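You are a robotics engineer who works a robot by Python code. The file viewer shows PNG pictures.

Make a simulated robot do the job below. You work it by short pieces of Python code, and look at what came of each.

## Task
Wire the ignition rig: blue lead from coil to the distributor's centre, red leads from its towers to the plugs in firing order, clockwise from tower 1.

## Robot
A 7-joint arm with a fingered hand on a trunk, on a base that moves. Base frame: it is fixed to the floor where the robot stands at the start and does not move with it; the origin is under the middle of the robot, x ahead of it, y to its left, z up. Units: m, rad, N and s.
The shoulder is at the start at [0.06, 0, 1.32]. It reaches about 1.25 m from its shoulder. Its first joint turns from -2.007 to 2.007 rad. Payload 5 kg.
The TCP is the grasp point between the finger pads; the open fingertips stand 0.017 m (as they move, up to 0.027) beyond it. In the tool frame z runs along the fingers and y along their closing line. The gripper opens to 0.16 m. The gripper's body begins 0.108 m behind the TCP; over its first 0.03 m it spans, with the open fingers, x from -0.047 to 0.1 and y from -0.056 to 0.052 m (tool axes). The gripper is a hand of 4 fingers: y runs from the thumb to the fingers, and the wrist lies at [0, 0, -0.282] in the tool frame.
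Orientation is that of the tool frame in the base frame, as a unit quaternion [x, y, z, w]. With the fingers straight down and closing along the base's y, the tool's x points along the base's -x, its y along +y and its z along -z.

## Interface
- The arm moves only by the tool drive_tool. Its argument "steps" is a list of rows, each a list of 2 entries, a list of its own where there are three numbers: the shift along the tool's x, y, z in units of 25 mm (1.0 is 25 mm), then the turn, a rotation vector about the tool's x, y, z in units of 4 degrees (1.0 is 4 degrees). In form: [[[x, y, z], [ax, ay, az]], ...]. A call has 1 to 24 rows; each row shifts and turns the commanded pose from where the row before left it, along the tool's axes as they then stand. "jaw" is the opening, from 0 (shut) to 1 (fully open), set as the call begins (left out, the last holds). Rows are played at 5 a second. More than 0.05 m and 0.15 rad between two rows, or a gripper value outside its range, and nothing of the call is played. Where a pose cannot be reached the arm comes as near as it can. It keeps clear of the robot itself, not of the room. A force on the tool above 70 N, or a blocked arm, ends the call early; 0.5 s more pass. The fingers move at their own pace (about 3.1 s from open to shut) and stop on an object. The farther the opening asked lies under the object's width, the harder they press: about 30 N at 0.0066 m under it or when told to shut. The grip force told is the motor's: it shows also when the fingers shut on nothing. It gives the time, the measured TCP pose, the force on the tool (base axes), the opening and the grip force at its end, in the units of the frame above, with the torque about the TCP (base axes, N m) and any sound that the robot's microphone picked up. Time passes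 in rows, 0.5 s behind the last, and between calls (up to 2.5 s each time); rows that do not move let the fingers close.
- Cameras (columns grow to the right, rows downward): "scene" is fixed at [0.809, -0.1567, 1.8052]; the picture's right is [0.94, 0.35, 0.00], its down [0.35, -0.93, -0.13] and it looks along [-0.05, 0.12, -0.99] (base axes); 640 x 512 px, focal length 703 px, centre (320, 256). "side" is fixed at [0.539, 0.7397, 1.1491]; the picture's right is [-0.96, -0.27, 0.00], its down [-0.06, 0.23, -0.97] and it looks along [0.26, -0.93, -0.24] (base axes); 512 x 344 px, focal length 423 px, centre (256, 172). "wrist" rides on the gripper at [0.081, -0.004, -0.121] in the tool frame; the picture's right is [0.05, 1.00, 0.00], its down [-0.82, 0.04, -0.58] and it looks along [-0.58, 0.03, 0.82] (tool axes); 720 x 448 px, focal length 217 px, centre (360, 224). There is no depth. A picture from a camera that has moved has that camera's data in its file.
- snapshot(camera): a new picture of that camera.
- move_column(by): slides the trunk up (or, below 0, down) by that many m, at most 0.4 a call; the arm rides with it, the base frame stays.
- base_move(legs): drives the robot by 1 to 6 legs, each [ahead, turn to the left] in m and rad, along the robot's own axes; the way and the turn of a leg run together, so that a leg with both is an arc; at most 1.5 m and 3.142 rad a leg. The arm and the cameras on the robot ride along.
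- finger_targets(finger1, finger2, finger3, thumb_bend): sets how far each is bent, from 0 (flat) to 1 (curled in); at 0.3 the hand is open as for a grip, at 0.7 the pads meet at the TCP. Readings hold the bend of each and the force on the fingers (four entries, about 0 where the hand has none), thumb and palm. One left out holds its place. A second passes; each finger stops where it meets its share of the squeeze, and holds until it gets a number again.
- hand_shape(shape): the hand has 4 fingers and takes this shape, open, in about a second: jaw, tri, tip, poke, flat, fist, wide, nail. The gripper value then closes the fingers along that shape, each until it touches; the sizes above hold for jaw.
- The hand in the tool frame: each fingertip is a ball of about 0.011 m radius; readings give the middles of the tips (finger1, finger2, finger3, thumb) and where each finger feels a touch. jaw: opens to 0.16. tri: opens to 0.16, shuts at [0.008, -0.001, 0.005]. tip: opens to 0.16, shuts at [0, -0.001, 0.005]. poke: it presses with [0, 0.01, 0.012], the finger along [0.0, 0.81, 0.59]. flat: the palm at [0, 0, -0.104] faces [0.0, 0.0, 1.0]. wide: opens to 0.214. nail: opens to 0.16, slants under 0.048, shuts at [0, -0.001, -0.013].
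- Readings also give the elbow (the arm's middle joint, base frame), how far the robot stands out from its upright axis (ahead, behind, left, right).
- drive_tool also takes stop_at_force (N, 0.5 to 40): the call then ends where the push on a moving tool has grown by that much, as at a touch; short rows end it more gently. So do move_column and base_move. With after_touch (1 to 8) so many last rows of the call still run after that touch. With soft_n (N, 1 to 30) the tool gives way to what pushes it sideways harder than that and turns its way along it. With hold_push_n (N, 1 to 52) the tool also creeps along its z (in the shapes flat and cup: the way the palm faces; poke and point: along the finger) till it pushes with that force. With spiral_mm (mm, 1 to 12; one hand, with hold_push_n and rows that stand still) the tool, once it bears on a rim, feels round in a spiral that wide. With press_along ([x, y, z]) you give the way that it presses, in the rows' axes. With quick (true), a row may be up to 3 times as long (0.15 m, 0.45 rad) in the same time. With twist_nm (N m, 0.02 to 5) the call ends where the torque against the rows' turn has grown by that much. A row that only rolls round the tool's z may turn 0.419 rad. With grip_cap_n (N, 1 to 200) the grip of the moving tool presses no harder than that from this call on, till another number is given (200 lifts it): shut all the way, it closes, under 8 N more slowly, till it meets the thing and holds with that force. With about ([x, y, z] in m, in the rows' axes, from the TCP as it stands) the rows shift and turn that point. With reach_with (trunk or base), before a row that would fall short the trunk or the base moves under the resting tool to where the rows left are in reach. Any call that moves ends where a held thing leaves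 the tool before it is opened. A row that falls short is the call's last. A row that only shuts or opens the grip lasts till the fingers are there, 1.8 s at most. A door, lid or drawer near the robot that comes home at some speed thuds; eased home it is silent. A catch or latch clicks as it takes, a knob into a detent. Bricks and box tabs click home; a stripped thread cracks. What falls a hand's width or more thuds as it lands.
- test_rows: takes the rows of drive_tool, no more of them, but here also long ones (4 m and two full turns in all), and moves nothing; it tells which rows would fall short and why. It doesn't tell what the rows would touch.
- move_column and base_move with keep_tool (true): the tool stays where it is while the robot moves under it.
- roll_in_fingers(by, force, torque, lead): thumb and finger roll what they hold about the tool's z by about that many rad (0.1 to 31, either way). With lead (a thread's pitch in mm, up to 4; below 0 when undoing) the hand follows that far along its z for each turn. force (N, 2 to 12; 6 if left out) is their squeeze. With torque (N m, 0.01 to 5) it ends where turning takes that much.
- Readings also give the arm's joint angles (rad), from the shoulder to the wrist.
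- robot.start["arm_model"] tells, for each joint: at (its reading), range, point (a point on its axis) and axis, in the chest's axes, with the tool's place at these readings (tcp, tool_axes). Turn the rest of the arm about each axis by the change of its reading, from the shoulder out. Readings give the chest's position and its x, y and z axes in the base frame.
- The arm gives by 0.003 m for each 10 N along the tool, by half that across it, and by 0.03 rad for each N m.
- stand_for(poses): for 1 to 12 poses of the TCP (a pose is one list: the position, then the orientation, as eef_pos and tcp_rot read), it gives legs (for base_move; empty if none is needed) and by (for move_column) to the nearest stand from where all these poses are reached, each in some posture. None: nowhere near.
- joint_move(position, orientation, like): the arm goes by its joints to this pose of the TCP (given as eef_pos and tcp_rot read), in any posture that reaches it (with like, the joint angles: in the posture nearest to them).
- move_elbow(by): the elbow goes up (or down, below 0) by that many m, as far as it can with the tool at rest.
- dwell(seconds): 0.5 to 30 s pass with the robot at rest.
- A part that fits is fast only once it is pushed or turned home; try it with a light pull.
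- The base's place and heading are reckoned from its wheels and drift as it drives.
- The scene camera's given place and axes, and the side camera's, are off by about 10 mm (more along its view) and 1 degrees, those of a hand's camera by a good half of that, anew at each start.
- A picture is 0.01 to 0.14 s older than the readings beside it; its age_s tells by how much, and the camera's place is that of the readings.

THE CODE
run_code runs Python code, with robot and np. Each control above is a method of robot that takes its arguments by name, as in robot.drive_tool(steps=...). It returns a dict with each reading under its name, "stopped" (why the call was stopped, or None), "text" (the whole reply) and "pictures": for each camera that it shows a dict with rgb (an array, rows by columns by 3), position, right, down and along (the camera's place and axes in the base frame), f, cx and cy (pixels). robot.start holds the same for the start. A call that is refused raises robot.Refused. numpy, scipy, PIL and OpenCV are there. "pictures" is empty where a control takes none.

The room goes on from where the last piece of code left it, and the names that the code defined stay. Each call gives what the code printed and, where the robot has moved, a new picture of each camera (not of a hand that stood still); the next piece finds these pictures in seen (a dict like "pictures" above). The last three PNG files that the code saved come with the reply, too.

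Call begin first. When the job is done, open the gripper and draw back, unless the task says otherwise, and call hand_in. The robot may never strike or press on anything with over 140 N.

Request:
begin()

```text
The code runs in /workdir/runs/start0.
clock: 0.0
eef_pos: [0.6101, -0.1884, 1.1789]
tcp_rot: [0.0, 1.0, 0.0, 0.0]
contact_force: [-0.5, -0.3, -0.2]
ft_torque: [0.01, -0.03, 0.01]
opening: 0.16
finger_force: 0.0
shape: jaw
bend: [0.3, 0.3, 0.3, 0.3]
finger forces: [0.0, 0.0, 0.0, 0.0, 0.0, 0.0]
fingertips: [[0.0299, 0.0896, 0.0072], [-0.001, 0.0895, 0.0066], [-0.0306, 0.0895, 0.0067], [-0.0005, -0.0918, 0.0041]]
joint angles: [0.618, 0.415, 0.349, 1.984, -0.197, 0.773, -1.724]
elbow: [0.263, -0.1268, 1.7619]
trunk travel left (down, up): [-0.675, 0.315]
robot x, y, heading: [0.0021, 0.0004, -0.001]
stands out: [0.67, 0.31, 0.35, 0.35]
chest position: [0.0001, -0.0003, 1.3194]
chest axes: [[1.0, 0.0, -0.0001], [0.0, 1.0, 0.0], [0.0001, 0.0, 1.0]]
at 0 s; pictures: scene, wrist, side
```

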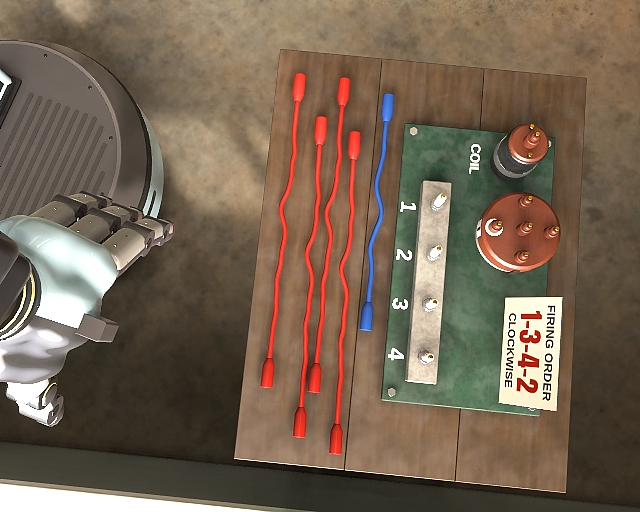

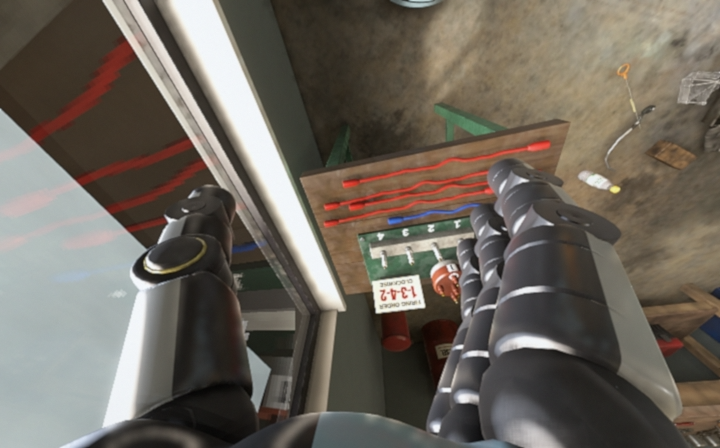

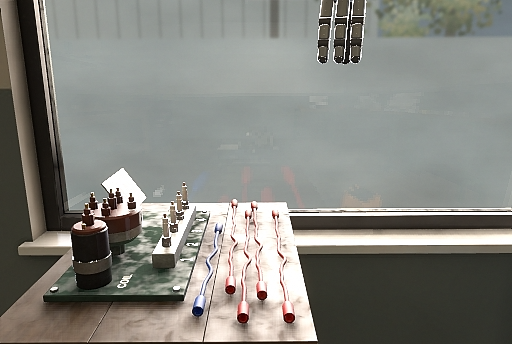

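```python
import numpy as np, cv2, pprint
from PIL import Image
s=robot.start
for k,v in s.items():
    if k not in('pictures','text'): print(k,v)
for c,p in s['pictures'].items():
    print(c,{k:v for k,v in p.items() if k!='rgb'})
def crop(p,box,sc,name):
    im=Image.fromarray(p['rgb'] if isinstance(p,dict) else p).crop(box)
    im=im.resize((int(im.width*sc),int(im.height*sc)),Image.BICUBIC); im.save(name)
crop(s['pictures']['scene'],(370,100,590,430),4,'a.png')
crop(s['pictures']['side'],(20,150,330,344),4,'b.png')
crop(s['pictures']['scene'],(230,40,420,480),3,'c.png')
```

```text
stopped None
clock 0.0
eef_pos [0.6101, -0.1884, 1.1789]
tcp_rot [0.0, 1.0, 0.0, 0.0]
contact_force [-0.5, -0.3, -0.2]
ft_torque [0.01, -0.03, 0.01]
opening 0.16
finger_force 0.0
shape jaw
bend [0.3, 0.3, 0.3, 0.3]
finger forces [0.0, 0.0, 0.0, 0.0, 0.0, 0.0]
fingertips [[0.0299, 0.0896, 0.0072], [-0.001, 0.0895, 0.0066], [-0.0306, 0.0895, 0.0067], [-0.0005, -0.0918, 0.0041]]
joint angles [0.618, 0.415, 0.349, 1.984, -0.197, 0.773, -1.724]
elbow [0.263, -0.1268, 1.7619]
trunk travel left (down, up) [-0.675, 0.315]
robot x, y, heading [0.0021, 0.0004, -0.001]
stands out [0.67, 0.31, 0.35, 0.35]
chest position [0.0001, -0.0003, 1.3194]
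chest axes [[1.0, 0.0, -0.0001], [0.0, 1.0, 0.0], [0.0001, 0.0, 1.0]]
arm_model {'at': [0.61785, 0.41574, 0.34872, 1.98514, -0.19775, 0.77283, -1.72526], 'range': [[-1.95477, 1.95477], [-0.31416, 2.70526], [-2.56563, 2.56563], [0.03491, 2.56563], [-2.86234, 2.86234], [-2.00713, 2.00713], [-3.00197, 3.00197]], 'point': [[0.0599, 0.0, -0.0999], [0.0599, 0.0, 0.0001], [0.1092, -0.035, 0.1371], [0.263, -0.1262, 0.4404], [0.3934, -0.1551, 0.3644], [0.6097, -0.1885, 0.1402], [0.6097, -0.1885, 0.0702]], 'axis': [[0.0001, 0.0, -1.0], [0.5793, 0.8151, 0.0], [0.3291, -0.2339, 0.9149], [0.2896, 0.9471, 0.138], [0.6902, -0.1068, -0.7157], [0.1537, 0.9881, 0.0008], [0.0004, 0.0007, -1.0]], 'slides': [False, False, False, False, False, False, False], 'tcp': [0.6098, -0.1883, -0.1416], 'tool_axes': [[-1.0, -0.0001, -0.0004], [-0.0001, 1.0, 0.0007], [0.0004, 0.0007, -1.0]]}
scene {'position': array([ 0.809 , -0.1567,  1.8052]), 'right': array([0.9356, 0.353 , 0.    ]), 'down': array([ 0.35  , -0.9275, -0.1314]), 'along': array([-0.0464,  0.123 , -0.9913]), 'f': 703.4, 'cx': 320.0, 'cy': 256.0, 'age_s': 0.122}
wrist {'position': array([ 0.5302, -0.194 ,  1.299 ]), 'right': array([-5.150e-02,  9.987e-01, -3.000e-04]), 'down': array([0.8147, 0.0422, 0.5783]), 'along': array([ 0.5775,  0.0295, -0.8158]), 'f': 217.2, 'cx': 360.0, 'cy': 224.0, 'age_s': 0.109}
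side {'position': array([0.539 , 0.7397, 1.1491]), 'right': array([-0.9624, -0.2716,  0.    ]), 'down': array([-0.0645,  0.2286, -0.9714]), 'along': array([ 0.2638, -0.9349, -0.2375]), 'f': 423.0, 'cx': 256.0, 'cy': 172.0, 'age_s': 0.12}
at 0 s; pictures: a.png, b.png, c.png
```

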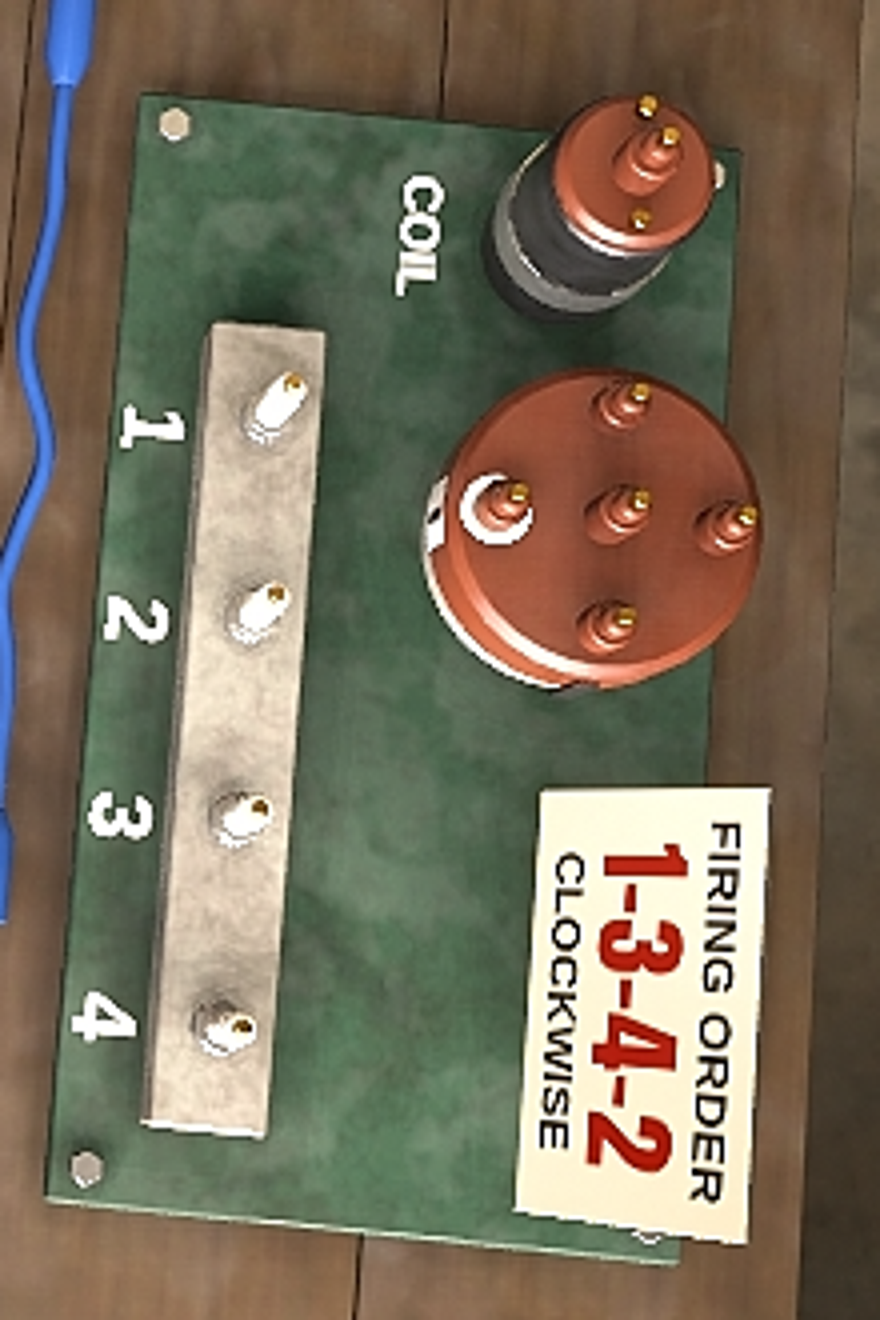

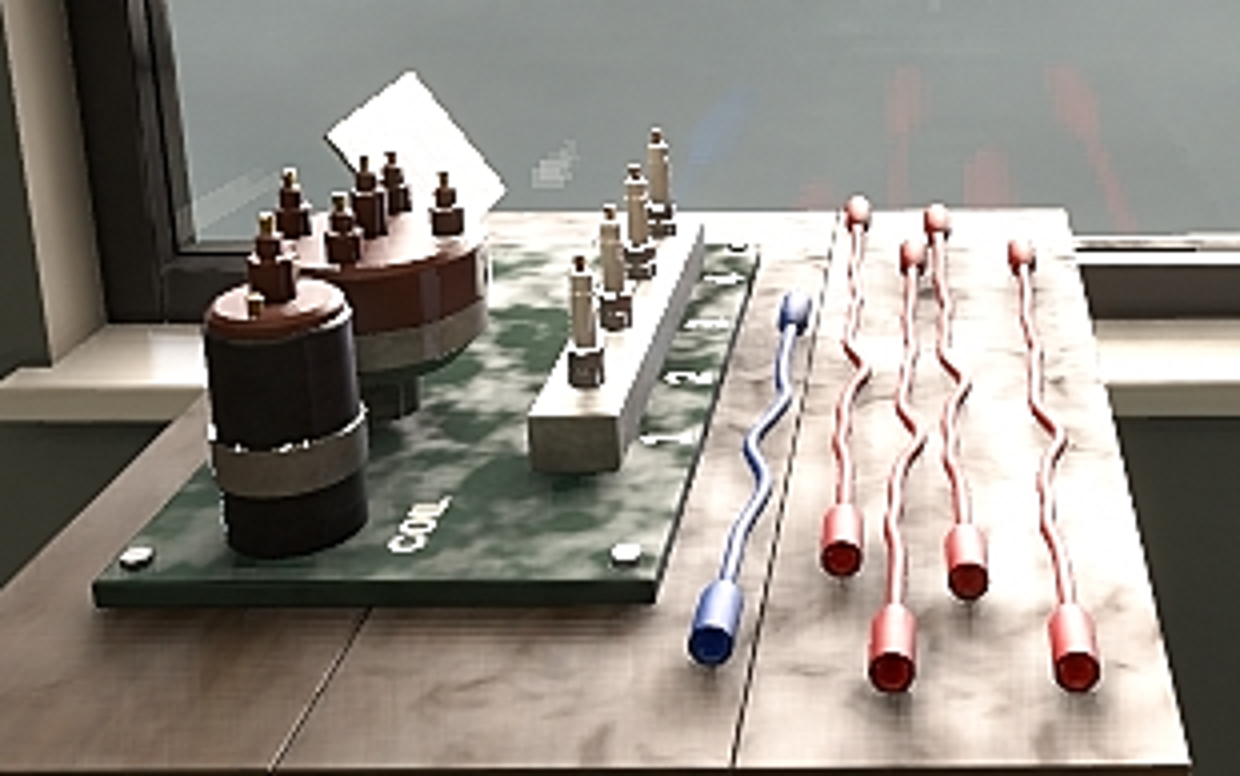

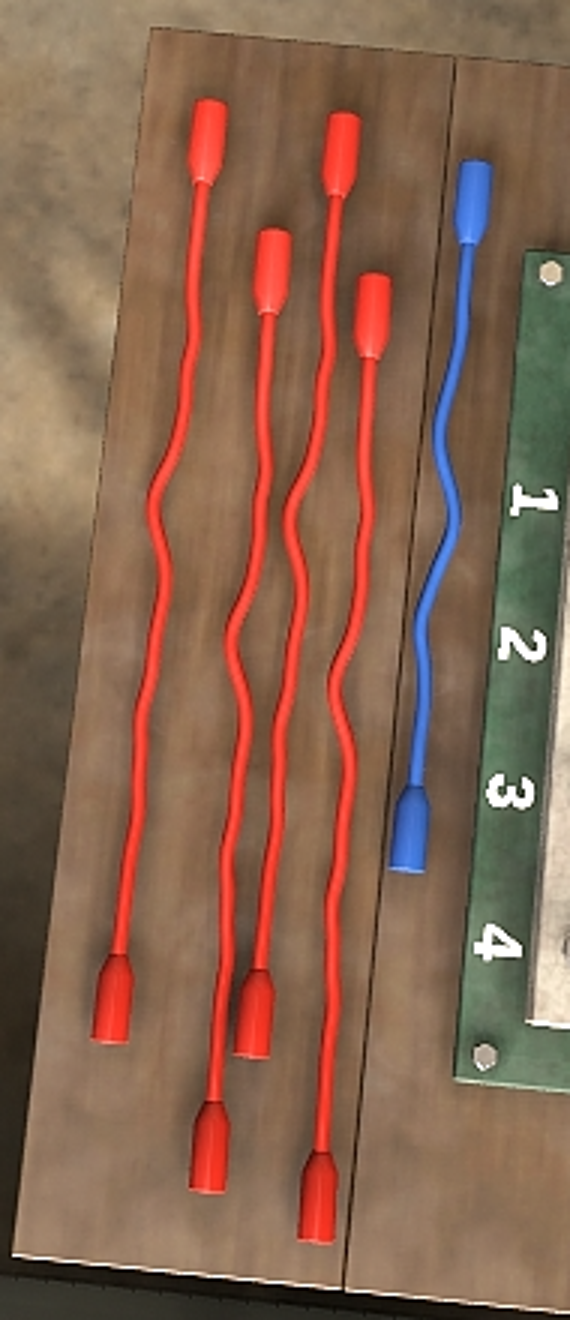

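```python
from scipy.spatial.transform import Rotation as Rot
np.set_printoptions(precision=4,suppress=True,linewidth=150)
def ray(p,u,v):
    d=p['along']+p['right']*(u-p['cx'])/p['f']+p['down']*(v-p['cy'])/p['f']
    return np.array(p['position']),d/np.linalg.norm(d)
def proj(p,X):
    d=np.array(X)-p['position']; z=d@p['along']
    return np.array([p['cx']+p['f']*(d@p['right'])/z,p['cy']+p['f']*(d@p['down'])/z])
def tri(rays):
    A=np.zeros((3,3));b=np.zeros(3)
    for o,d in rays:
        M=np.eye(3)-np.outer(d,d);A+=M;b+=M@o
    X=np.linalg.solve(A,b)
    return X,[float(np.linalg.norm(np.cross(X-o,d))) for o,d in rays]
def onz(p,u,v,z):
    o,d=ray(p,u,v); return o+d*(z-o[2])/d[2]
P0=s['pictures']
sc=lambda x,y:(370+x/4,100+y/4)
sd=lambda x,y:(20+x/4,150+y/4)
sc3=lambda x,y:(230+x/3,40+y/3)
pts={'coil':(sc(670,135),sd(266,214)),
'tN':(sc(640,392),sd(339,194)),'tC':(sc(640,498),sd(364,157)),'tE':(sc(747,515),sd(289,170)),'tS':(sc(626,616),sd(391,152)),'t1':(sc(518,492),sd(444,173)),
'p1':(sc(293,382),sd(580,258)),'p2':(sc(277,594),sd(610,205)),'p3':(sc(260,806),sd(634,166)),'p4':(sc(243,1026),sd(656,129)),
'boltNW':(sc(174,123),sd(626,551)),
'blueN':(sc3(476,160),sd(711,642)),'r4N':(sc3(375,274),sd(842,555)),'r3N':(sc3(345,112),sd(891,670)),'r2N':(sc3(275,229),sd(968,579)),'r1N':(sc3(211,100),sd(1076,669)),
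'tabSW':((235,459),sd(1066,210)),'boardNW':(sc(141,94),sd(657,581)),'boardNE':(sc(741,150),sd(94,584))}
T0={}
for k,(a,b) in pts.items():
    X,e=tri([ray(P0['scene'],*a),ray(P0['side'],*b)]);T0[k]=X;print(k,X,np.round(e,4))
```

```text
coil [0.9722 0.195  0.9404] [0.0007 0.0007]
tN [0.9935 0.1181 0.9237] [0.0012 0.0012]
tC [1.0031 0.0837 0.9305] [0.0014 0.0014]
tE [1.0381 0.0923 0.9238] [0.0014 0.0014]
tS [1.0128 0.0483 0.9225] [0.0015 0.0015]
t1 [0.9678 0.0738 0.9228] [0.0014 0.0014]
p1 [0.8913 0.0899 0.8939] [0.0011 0.0011]
p2 [0.9102 0.0211 0.8961] [0.0017 0.0017]
p3 [ 0.9289 -0.0458  0.8955] [0.0025 0.0025]
p4 [ 0.9476 -0.1141  0.8966] [0.003 0.003]
boltNW [0.8255 0.1877 0.8109] [0.0005 0.0005]
blueN [0.7714 0.2304 0.8051] [0.0001 0.0001]
r4N [0.7453 0.1583 0.8055] [0.0003 0.0003]
r3N [0.7024 0.2305 0.8057] [0.0001 0.0001]
r2N [0.6917 0.1624 0.8055] [0.0004 0.0004]
r1N [0.6387 0.2128 0.8063] [0.0003 0.0003]
tabSW [ 0.7545 -0.3397  0.7957] [0.0029 0.0029]
boardNW [0.8097 0.1956 0.8046] [0.0005 0.0005]
boardNE [1.0233 0.2541 0.8024] [0.0005 0.0005]
at 0 s; pictures: none, as the robot has not moved
```

```python
last=dict(robot.start)
def upd(r,show=True):
    global last
    last=r
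    if show:
        print('t',r.get('clock'),'pos',r.get('eef_pos'),'F',r.get('contact_force'),'Tq',r.get('ft_torque'),'open',r.get('opening'),'grip',r.get('finger_force'),'STOP' if r.get('stopped') else '',r.get('stopped') or '')
        extra=[k for k in r if k not in robot.start and k!='pictures']
        for k in extra: print('   ',k,r[k])
    return r
def pose(r=None):
    r=r or last
    return np.array(r['eef_pos']),Rot.from_quat(r['tcp_rot']).as_matrix()
def rows_between(p0,R0,p1,R1,step=0.03,astep=0.12,nmin=1):
    rv=Rot.from_matrix(R0.T@R1).as_rotvec()
    n=max(nmin,int(np.ceil(np.linalg.norm(p1-p0)/step)),int(np.ceil(np.linalg.norm(rv)/astep)))
    rows=[];R=R0.copy();dR=Rot.from_rotvec(rv/n).as_matrix()
    for i in range(n):
        rows.append([list(map(float,R.T@(p1-p0)/n/0.025)),list(map(float,rv/n/np.radians(4)))])
        R=R@dR
    return rows
r=upd(robot.hand_shape(shape='tip'))
print(r['text'])
```

```text
t 0.9 pos [0.6101, -0.1883, 1.1789] F [0.0, -0.3, -0.3] Tq [0.02, 0.0, 0.0] open 0.16 grip 0.1  
clock: 0.9
eef_pos: [0.6101, -0.1883, 1.1789]
tcp_rot: [0.0, 1.0, 0.001, 0.0]
contact_force: [0.0, -0.3, -0.3]
ft_torque: [0.02, 0.0, 0.0]
opening: 0.16
finger_force: 0.1
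shape: tip
bend: [0.03, 0.3, 0.03, 0.25]
finger forces: [0.0, 0.0, 0.0, 0.0, 0.0, 0.1]
fingertips: [[0.03, 0.1232, -0.0129], [-0.001, 0.0895, 0.0066], [-0.0299, 0.1229, -0.0139], [-0.0001, -0.0929, 0.0038]]
joint angles: [0.618, 0.415, 0.349, 1.984, -0.197, 0.773, -1.726]
elbow: [0.263, -0.1268, 1.7619]
trunk travel left (down, up): [-0.675, 0.315]
robot x, y, heading: [0.0021, 0.0004, -0.001]
stands out: [0.67, 0.31, 0.35, 0.35]
chest position: [0.0001, -0.0003, 1.3194]
chest axes: [[1.0, 0.0, -0.0001], [0.0, 1.0, 0.0], [0.0001, 0.0, 1.0]]
at 1 s; pictures: scene, wrist, side
```

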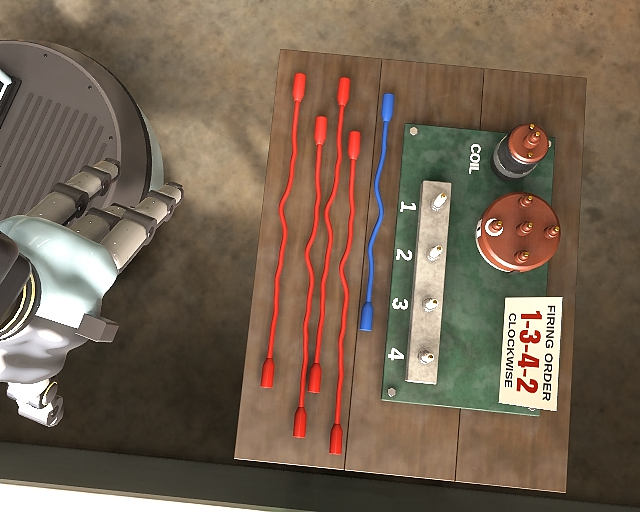

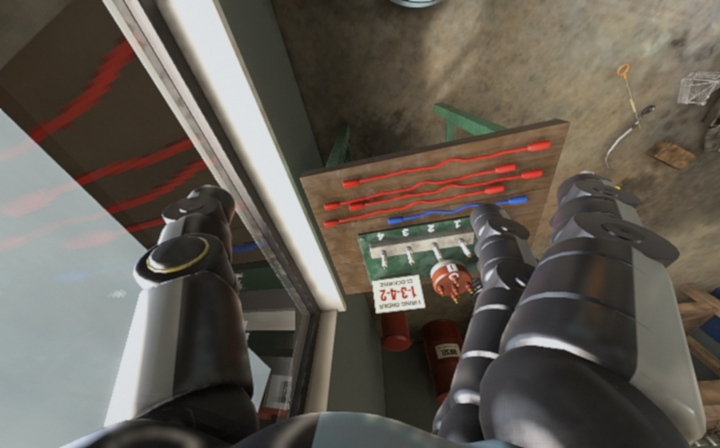

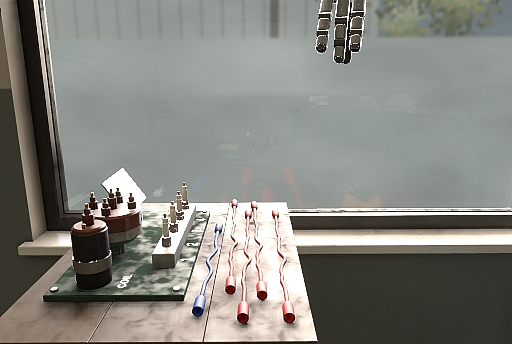

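```python
th=np.radians(15.3)
U=np.array([np.cos(th),np.sin(th),0]);V=np.array([-np.sin(th),np.cos(th),0]);Z=np.array([0,0,1.])
def uvz(X): X=np.array(X); return np.array([X@U,X@V,X[2]])
def W(u,v,z): return u*U+v*V+z*Z
def Ryz(y,z):
    z=np.array(z,float);z/=np.linalg.norm(z);y=np.array(y,float);y=y-z*(y@z);y/=np.linalg.norm(y)
    return np.column_stack([np.cross(y,z),y,z])
cmd=list(pose())
def go(p,R=None,step=0.03,astep=0.12,nmin=1,show=True,**kw):
    p0,R0=pose()
    if R is None: R=R0
    rows=rows_between(p0,R0,np.array(p,float),R,step,astep,nmin)
    while rows:
        r=robot.drive_tool(steps=rows[:24],**kw); rows=rows[24:]
        upd(r,show and (not rows or bool(r['stopped'])))
        if r['stopped']: break
    return r
def test(p,R):
    p0,R0=pose()
    return robot.test_rows(steps=rows_between(p0,R0,np.array(p,float),R,0.2,0.5))['text']
for k,X in T0.items(): print(k,uvz(X))
print(test(W(0.72,0.10,1.02),Ryz(U,-Z)))
r=go(W(0.72,0.10,1.05),Ryz(U,-Z),jaw=0.2)
print(r['text'])
```

```text
coil [ 0.9892 -0.0684  0.9404]
tN [ 0.9894 -0.1483  0.9237]
tC [ 0.9896 -0.184   0.9305]
tE [ 1.0256 -0.1848  0.9238]
tS [ 0.9896 -0.2206  0.9225]
t1 [ 0.953  -0.1842  0.9228]
p1 [ 0.8834 -0.1485  0.8939]
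p2 [ 0.8835 -0.2199  0.8961]
p3 [ 0.8839 -0.2893  0.8955]
p4 [ 0.8839 -0.3601  0.8966]
boltNW [ 0.8458 -0.0368  0.8109]
blueN [0.8049 0.0186 0.8051]
r4N [ 0.7607 -0.044   0.8055]
r3N [0.7383 0.037  0.8057]
r2N [ 0.71   -0.0259  0.8055]
r1N [0.6722 0.0367 0.8063]
tabSW [ 0.6381 -0.5268  0.7957]
boardNW [ 0.8326 -0.025   0.8046]
boardNE [ 1.0541 -0.025   0.8024]
every row is in reach
fingertips at the last pose, as now bent (base frame): [[0.779, 0.348, 1.033], [0.755, 0.31, 1.012], [0.794, 0.29, 1.033], [0.578, 0.262, 1.015]]
t 4.8 pos [0.6673, 0.2863, 1.047] F [0.6, -0.4, -0.9] Tq [0.0, -0.03, 0.02] open 0.0315 grip 0.0  
    joints allow a turn about the tool's z of [3.665, -4.014]
clock: 4.8
eef_pos: [0.6673, 0.2863, 1.047]
tcp_rot: [0.608, 0.794, -0.003, 0.001]
contact_force: [0.6, -0.4, -0.9]
ft_torque: [0.0, -0.03, 0.02]
opening: 0.0315
finger_force: 0.0
shape: tip
bend: [0.02, 0.62, 0.02, 0.62]
finger forces: [0.0, 0.0, 0.0, 0.1, 0.1, 0.0]
fingertips: [[0.0307, 0.1249, -0.0157], [0.0004, 0.027, 0.006], [-0.0292, 0.1248, -0.015], [-0.0003, -0.0289, 0.0032]]
joint angles: [-0.426, 0.712, 0.021, 1.778, -0.03, 0.653, 0.199]
elbow: [0.3857, 0.1482, 1.6704]
joints allow a turn about the tool's z of: [3.665, -4.014]
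trunk travel left (down, up): [-0.675, 0.315]
robot x, y, heading: [0.0021, 0.0004, -0.001]
stands out: [0.813, 0.31, 0.391, 0.35]
chest position: [0.0002, -0.0003, 1.3194]
chest axes: [[1.0, -0.0001, -0.0001], [0.0001, 1.0, 0.0], [0.0001, 0.0, 1.0]]
at 5 s; pictures: scene, wrist, side
```

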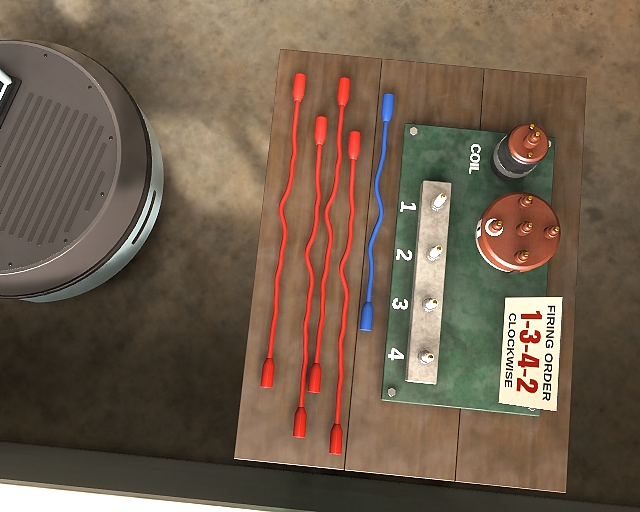

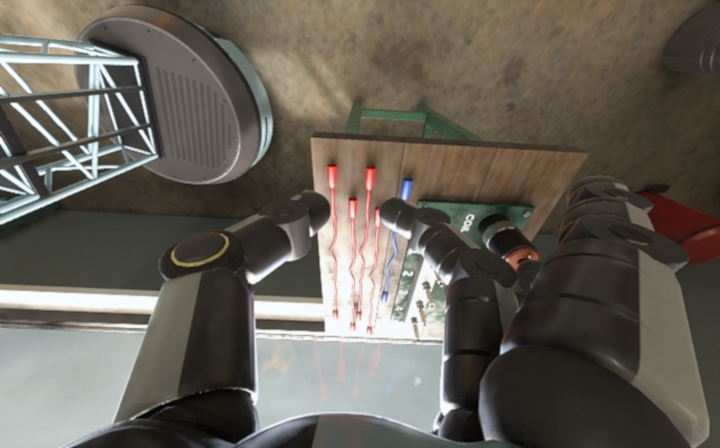

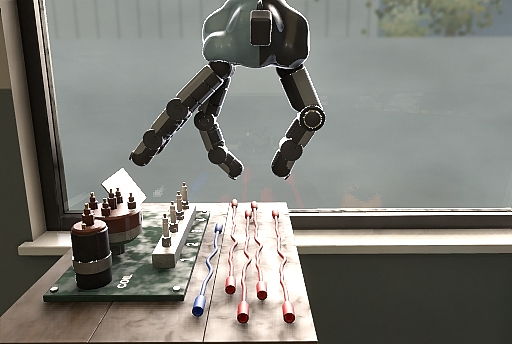

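```python
ims=[]
def grab(tag):
    p=robot.snapshot(camera='side')['pictures']['side']
    im=Image.fromarray(p['rgb']).crop((120,0,350,200)).resize((690,600),Image.BICUBIC); ims.append(np.array(im))
    print(tag,last['opening'],last['bend'],last['fingertips'])
still=lambda n:[[[0,0,0],[0,0,0]]]*n
upd(robot.drive_tool(steps=still(3),jaw=0.1));grab('tip')
upd(robot.finger_targets(finger1=1.0,finger3=1.0));upd(robot.dwell(seconds=2));grab('curl')
upd(robot.hand_shape(shape='tri'));upd(robot.drive_tool(steps=still(16),jaw=0.1));grab('tri')
upd(robot.hand_shape(shape='nail'));upd(robot.drive_tool(steps=still(16),jaw=0.1));grab('nail')
Image.fromarray(np.vstack([np.hstack(ims[:2]),np.hstack(ims[2:])])).save('a.png')
```

```text
t 6.5 pos [0.6672, 0.2864, 1.0472] F [0.1, 0.1, -0.1] Tq [-0.02, 0.0, -0.03] open 0.0149 grip 0.0  
    mean force [0.0, -0.22, -0.09]
    joints allow a turn about the tool's z of [3.665, -4.014]
tip 0.0149 [0.01, 0.66, 0.01, 0.66] [[0.0307, 0.1249, -0.0157], [0.0004, 0.0198, 0.0056], [-0.0292, 0.1248, -0.015], [0.0003, -0.02, 0.004]]
t 7.8 pos [0.6672, 0.2864, 1.0472] F [-0.8, 0.2, 0.3] Tq [-0.03, 0.0, 0.03] open 0.0828 grip 0.1  
    mean force [0.02, 0.0, -0.02]
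t 9.8 pos [0.6672, 0.2864, 1.0472] F [0.6, 0.2, 0.4] Tq [-0.01, -0.01, 0.02] open 0.0175 grip 0.1  
    mean force [0.01, 0.02, 0.07]
curl 0.0175 [0.8, 0.66, 0.83, 0.66] [[0.0302, -0.0151, -0.0054], [0.0004, 0.0198, 0.0056], [-0.0302, -0.0197, -0.0106], [-0.0002, -0.0214, 0.0043]]
t 10.7 pos [0.6673, 0.2864, 1.0473] F [0.0, -0.1, 0.8] Tq [0.03, -0.02, 0.04] open 0.1593 grip 0.1  
t 16.9 pos [0.6672, 0.2864, 1.0472] F [-0.1, 0.4, -0.2] Tq [0.0, -0.01, 0.01] open 0.0174 grip 0.1  
    mean force [0.01, 0.0, -0.07]
    joints allow a turn about the tool's z of [3.665, -4.014]
tri 0.0174 [0.66, 0.66, 0.03, 0.65] [[0.0299, 0.0191, 0.0065], [-0.0001, 0.0176, 0.0056], [-0.0296, 0.1213, -0.0121], [-0.0004, -0.0213, 0.0044]]
t 17.8 pos [0.6673, 0.2864, 1.0472] F [0.6, -0.2, 0.6] Tq [-0.03, 0.01, 0.01] open 0.16 grip 0.1  
t 24.0 pos [0.6672, 0.2864, 1.0472] F [-0.4, 0.0, -0.4] Tq [0.01, 0.01, 0.01] open 0.0152 grip 0.1  
    mean force [0.06, -0.04, 0.03]
    joints allow a turn about the tool's z of [3.665, -4.014]
nail 0.0152 [0.01, 0.71, 0.02, 0.57] [[0.0307, 0.1243, -0.0153], [0.0008, 0.0182, -0.0121], [-0.0298, 0.1228, -0.0142], [-0.0003, -0.021, -0.0142]]
at 24 s; pictures: scene, wrist, side, a.png
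```

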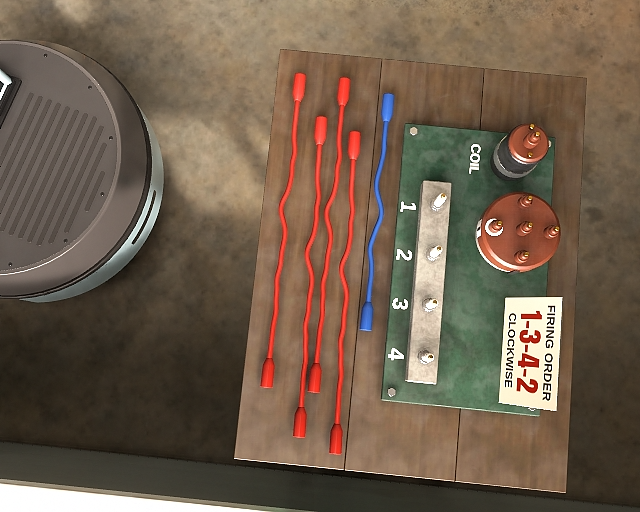

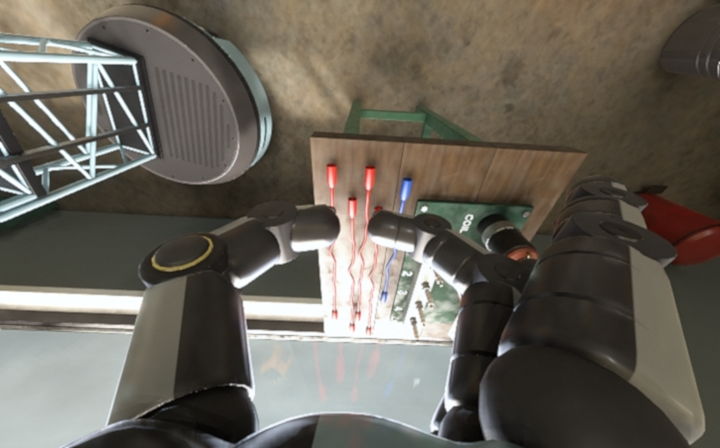

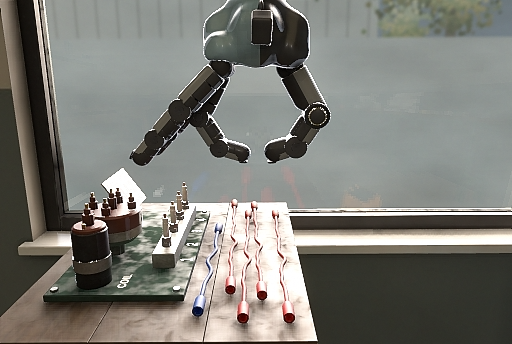

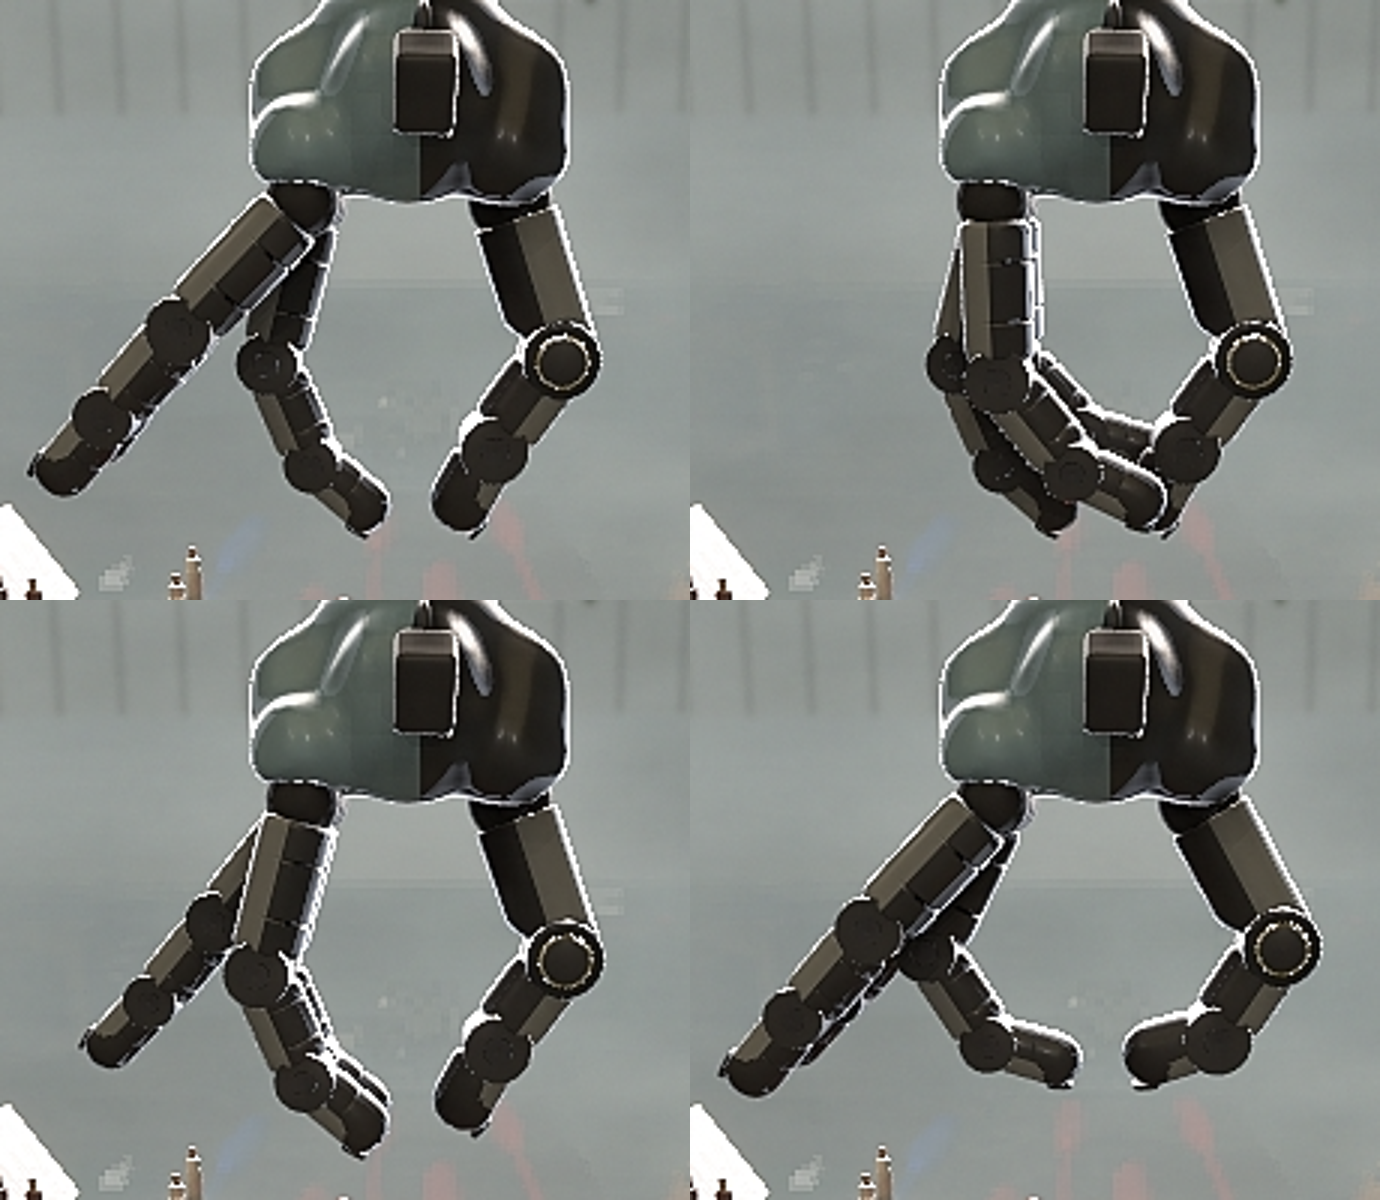

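```python
upd(robot.hand_shape(shape='tip'))
r=upd(robot.base_move(legs=[[0.14,0.0]]))
upd(robot.drive_tool(steps=still(12),jaw=0.3))
print(last['text'])
```

```text
t 24.9 pos [0.6672, 0.2864, 1.0472] F [0.5, -0.1, 0.4] Tq [0.02, 0.0, -0.02] open 0.1592 grip 0.1  
t 26.7 pos [0.8091, 0.2863, 1.0474] F [0.6, 0.1, 1.3] Tq [0.0, 0.01, -0.03] open 0.16 grip 0.1  
t 31.4 pos [0.8091, 0.2864, 1.047] F [-0.2, -0.1, 0.2] Tq [0.02, -0.01, 0.01] open 0.0475 grip 0.0  
    mean force [0.11, 0.15, 0.02]
    joints allow a turn about the tool's z of [3.665, -4.014]
clock: 31.4
eef_pos: [0.8091, 0.2864, 1.047]
tcp_rot: [0.608, 0.794, -0.001, 0.001]
contact_force: [-0.2, -0.1, 0.2]
mean force: [0.11, 0.15, 0.02]
ft_torque: [0.02, -0.01, 0.01]
opening: 0.0475
finger_force: 0.0
shape: tip
bend: [0.01, 0.58, 0.01, 0.58]
finger forces: [0.0, 0.0, 0.0, 0.1, 0.0, 0.0]
fingertips: [[0.0307, 0.1243, -0.0153], [0.0, 0.0334, 0.0058], [-0.03, 0.1252, -0.0154], [-0.0006, -0.0368, 0.0038]]
joint angles: [-0.424, 0.71, 0.023, 1.782, -0.028, 0.649, 0.197]
elbow: [0.5251, 0.1475, 1.6671]
joints allow a turn about the tool's z of: [3.665, -4.014]
trunk travel left (down, up): [-0.675, 0.315]
robot x, y, heading: [0.14, 0.0008, -0.003]
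stands out: [0.813, 0.31, 0.39, 0.35]
chest position: [0.1407, -0.0003, 1.3201]
chest axes: [[1.0, 0.0003, -0.0001], [-0.0003, 1.0, -0.0002], [0.0001, 0.0002, 1.0]]
at 31 s; pictures: scene, wrist, side
```

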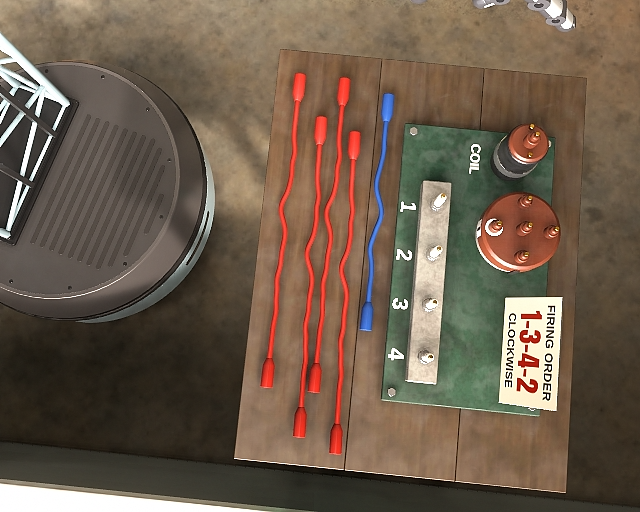

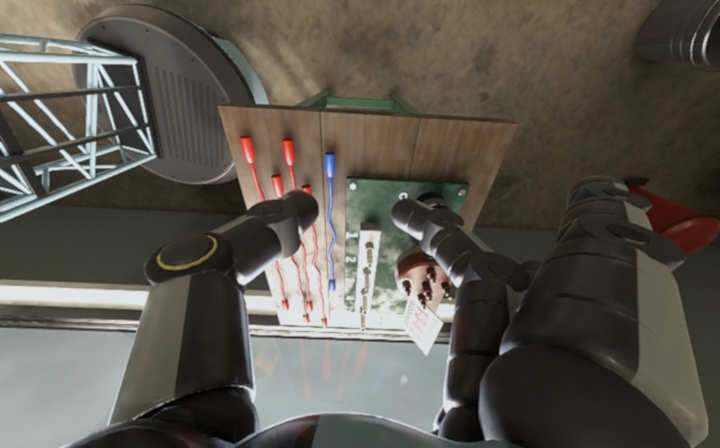

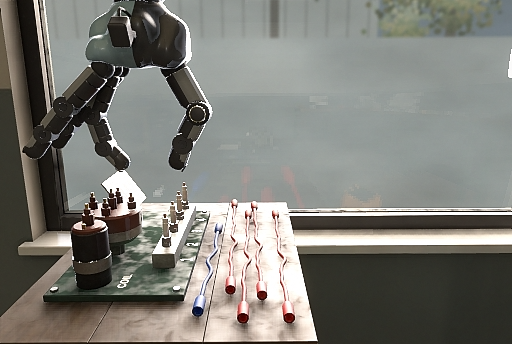

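```python
def Rh(az,beta,opt,roll=0):
    # az: direction (deg, rig frame; 0=+u,90=+v,180=toward robot) in which the hand leans from the TCP; beta: tilt from vertical
    h=np.cos(np.radians(az))*U+np.sin(np.radians(az))*V;b=np.radians(beta)
    z=-(np.cos(b)*Z+np.sin(b)*h);x=-h*np.cos(b)+Z*np.sin(b)
    if opt=='down':x=-x
    return np.column_stack([x,np.cross(z,x),z])
views=[]
def shot(tag=None,cams=('wrist','scene','side')):
    r=robot.dwell(seconds=0.5);upd(r,False)
    d={'r':{k:v for k,v in r.items() if k!='pictures'},'tag':tag}
    for c in cams: d[c]=robot.snapshot(camera=c)['pictures'][c]
    views.append(d);return d
go(W(0.90,-0.05,1.03),Ryz(U,-Z),jaw=1.0);shot('a')
go(W(0.93,-0.20,1.01),Ryz(U,-Z));shot('b')
go(W(0.93,-0.20,1.02),Rh(180,0,'down'));shot('c')
print(last['joint angles'])
Image.fromarray(np.vstack([v['wrist']['rgb'] for v in views[-3:]])).save('a.png')
```

```text
t 32.9 pos [0.8818, 0.1895, 1.0309] F [-1.3, -0.2, -0.1] Tq [0.0, -0.03, 0.01] open 0.1223 grip 0.0  
    joints allow a turn about the tool's z of [3.84, -3.84]
t 35.5 pos [0.9471, 0.0533, 1.0086] F [-0.1, 1.1, 0.7] Tq [-0.07, -0.03, 0.03] open 0.1598 grip 0.1  
    joints allow a turn about the tool's z of [3.84, -3.491]
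t 39.3 pos [0.9488, 0.0514, 1.0222] F [0.3, -0.5, 0.3] Tq [0.02, -0.06, 0.0] open 0.1598 grip 0.0  
    joints allow a turn about the tool's z of [5.411, -1.92]
[0.206, 0.908, 0.415, 1.534, -0.457, 0.796, -1.449]
at 40 s; pictures: scene, wrist, side, a.png
```

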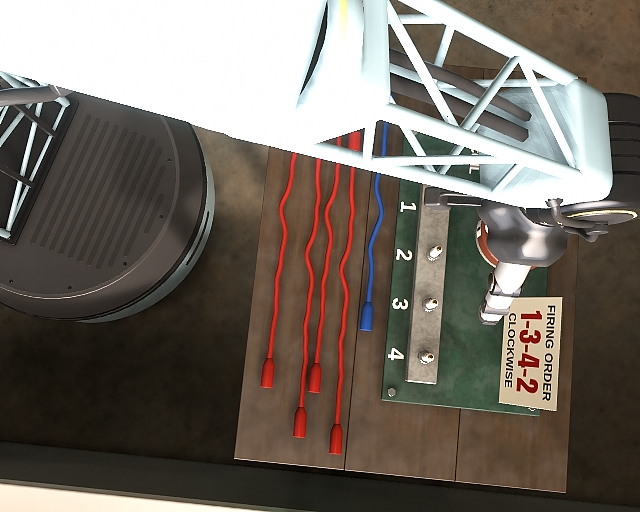

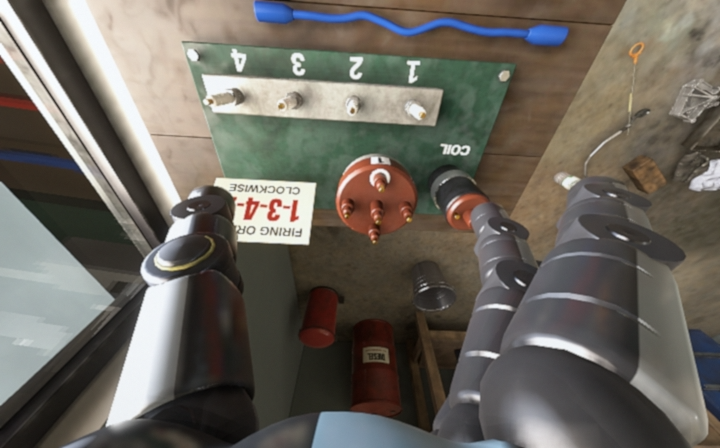

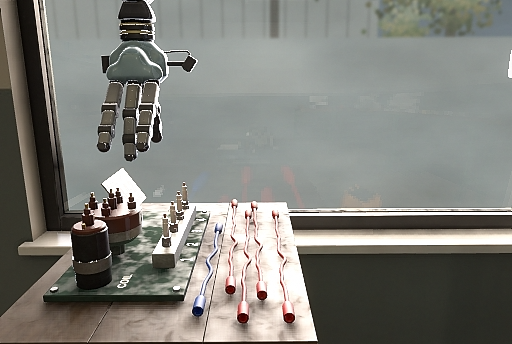

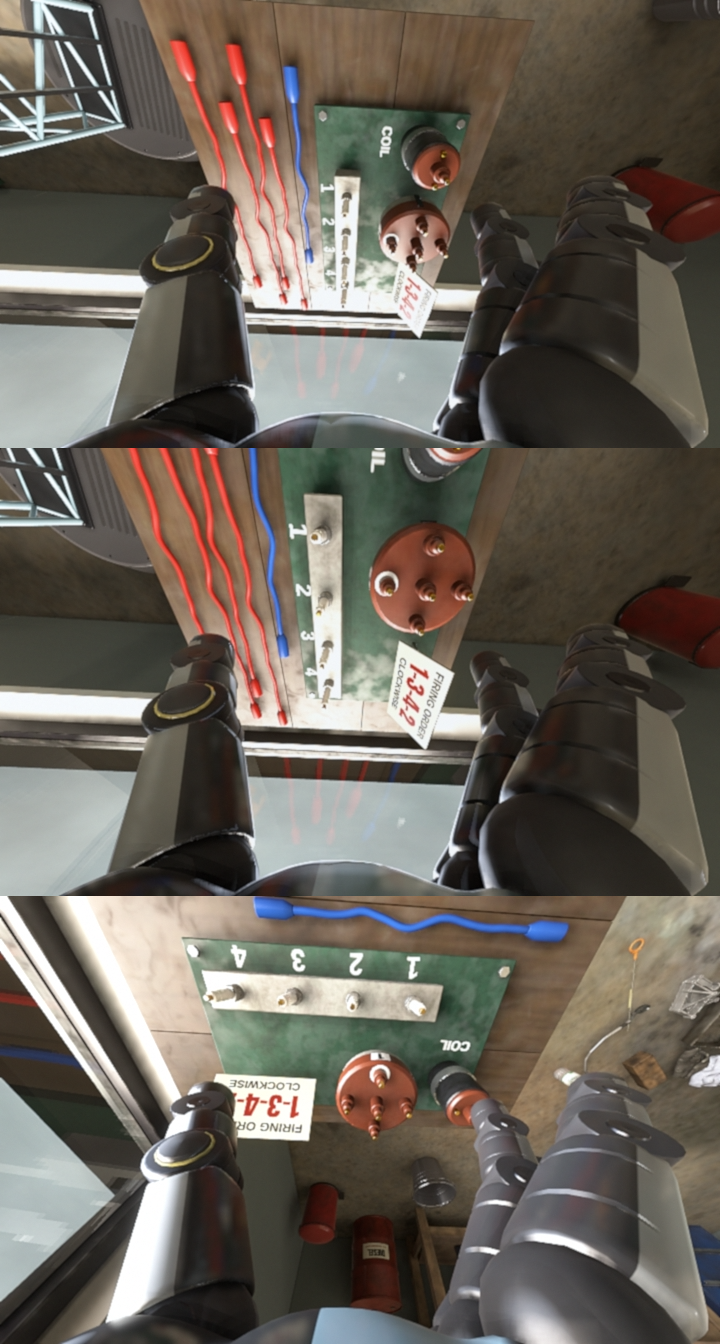

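```python
go(W(0.97,-0.13,1.02),Rh(180,30,'down'));shot('d');print(last['joint angles'],last['elbow'])
go(W(0.93,-0.27,1.02),Rh(180,30,'down'));shot('e');print(last['joint angles'],last['elbow'])
go(W(0.93,-0.15,1.03),Rh(135,50,'down'));shot('f');print(last['joint angles'],last['elbow'])
Image.fromarray(np.vstack([v['wrist']['rgb'] for v in views[-3:]])).save('a.png')
Image.fromarray(np.vstack([v['scene']['rgb'] for v in views[-3:]])).save('b.png')
```

```text
t 41.5 pos [0.9723, 0.1322, 1.0196] F [0.2, 1.1, -0.6] Tq [-0.02, -0.01, -0.01] open 0.1598 grip 0.2  
    joints allow a turn about the tool's z of [6.283, -2.967]
[-0.066, 0.78, 0.101, 1.861, -0.579, -0.021, -1.14] [0.5796, 0.0327, 1.6449]
t 43.6 pos [0.964, -0.0164, 1.021] F [0.3, 0.7, 0.3] Tq [0.03, -0.02, 0.0] open 0.1598 grip 0.1  
    joints allow a turn about the tool's z of [6.283, -3.84]
[0.323, 0.785, 0.307, 1.888, -0.738, 0.017, -1.255] [0.5648, -0.1091, 1.6441]
t 46.6 pos [0.937, 0.1014, 1.0306] F [-0.6, 0.1, 0.1] Tq [0.0, -0.02, 0.02] open 0.1598 grip 0.0  
    joints allow a turn about the tool's z of [5.934, -4.189]
[-0.841, 0.934, -0.597, 1.986, 1.091, -0.316, -1.616] [0.4996, 0.2976, 1.5891]
at 47 s; pictures: scene, wrist, side, a.png, b.png
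```

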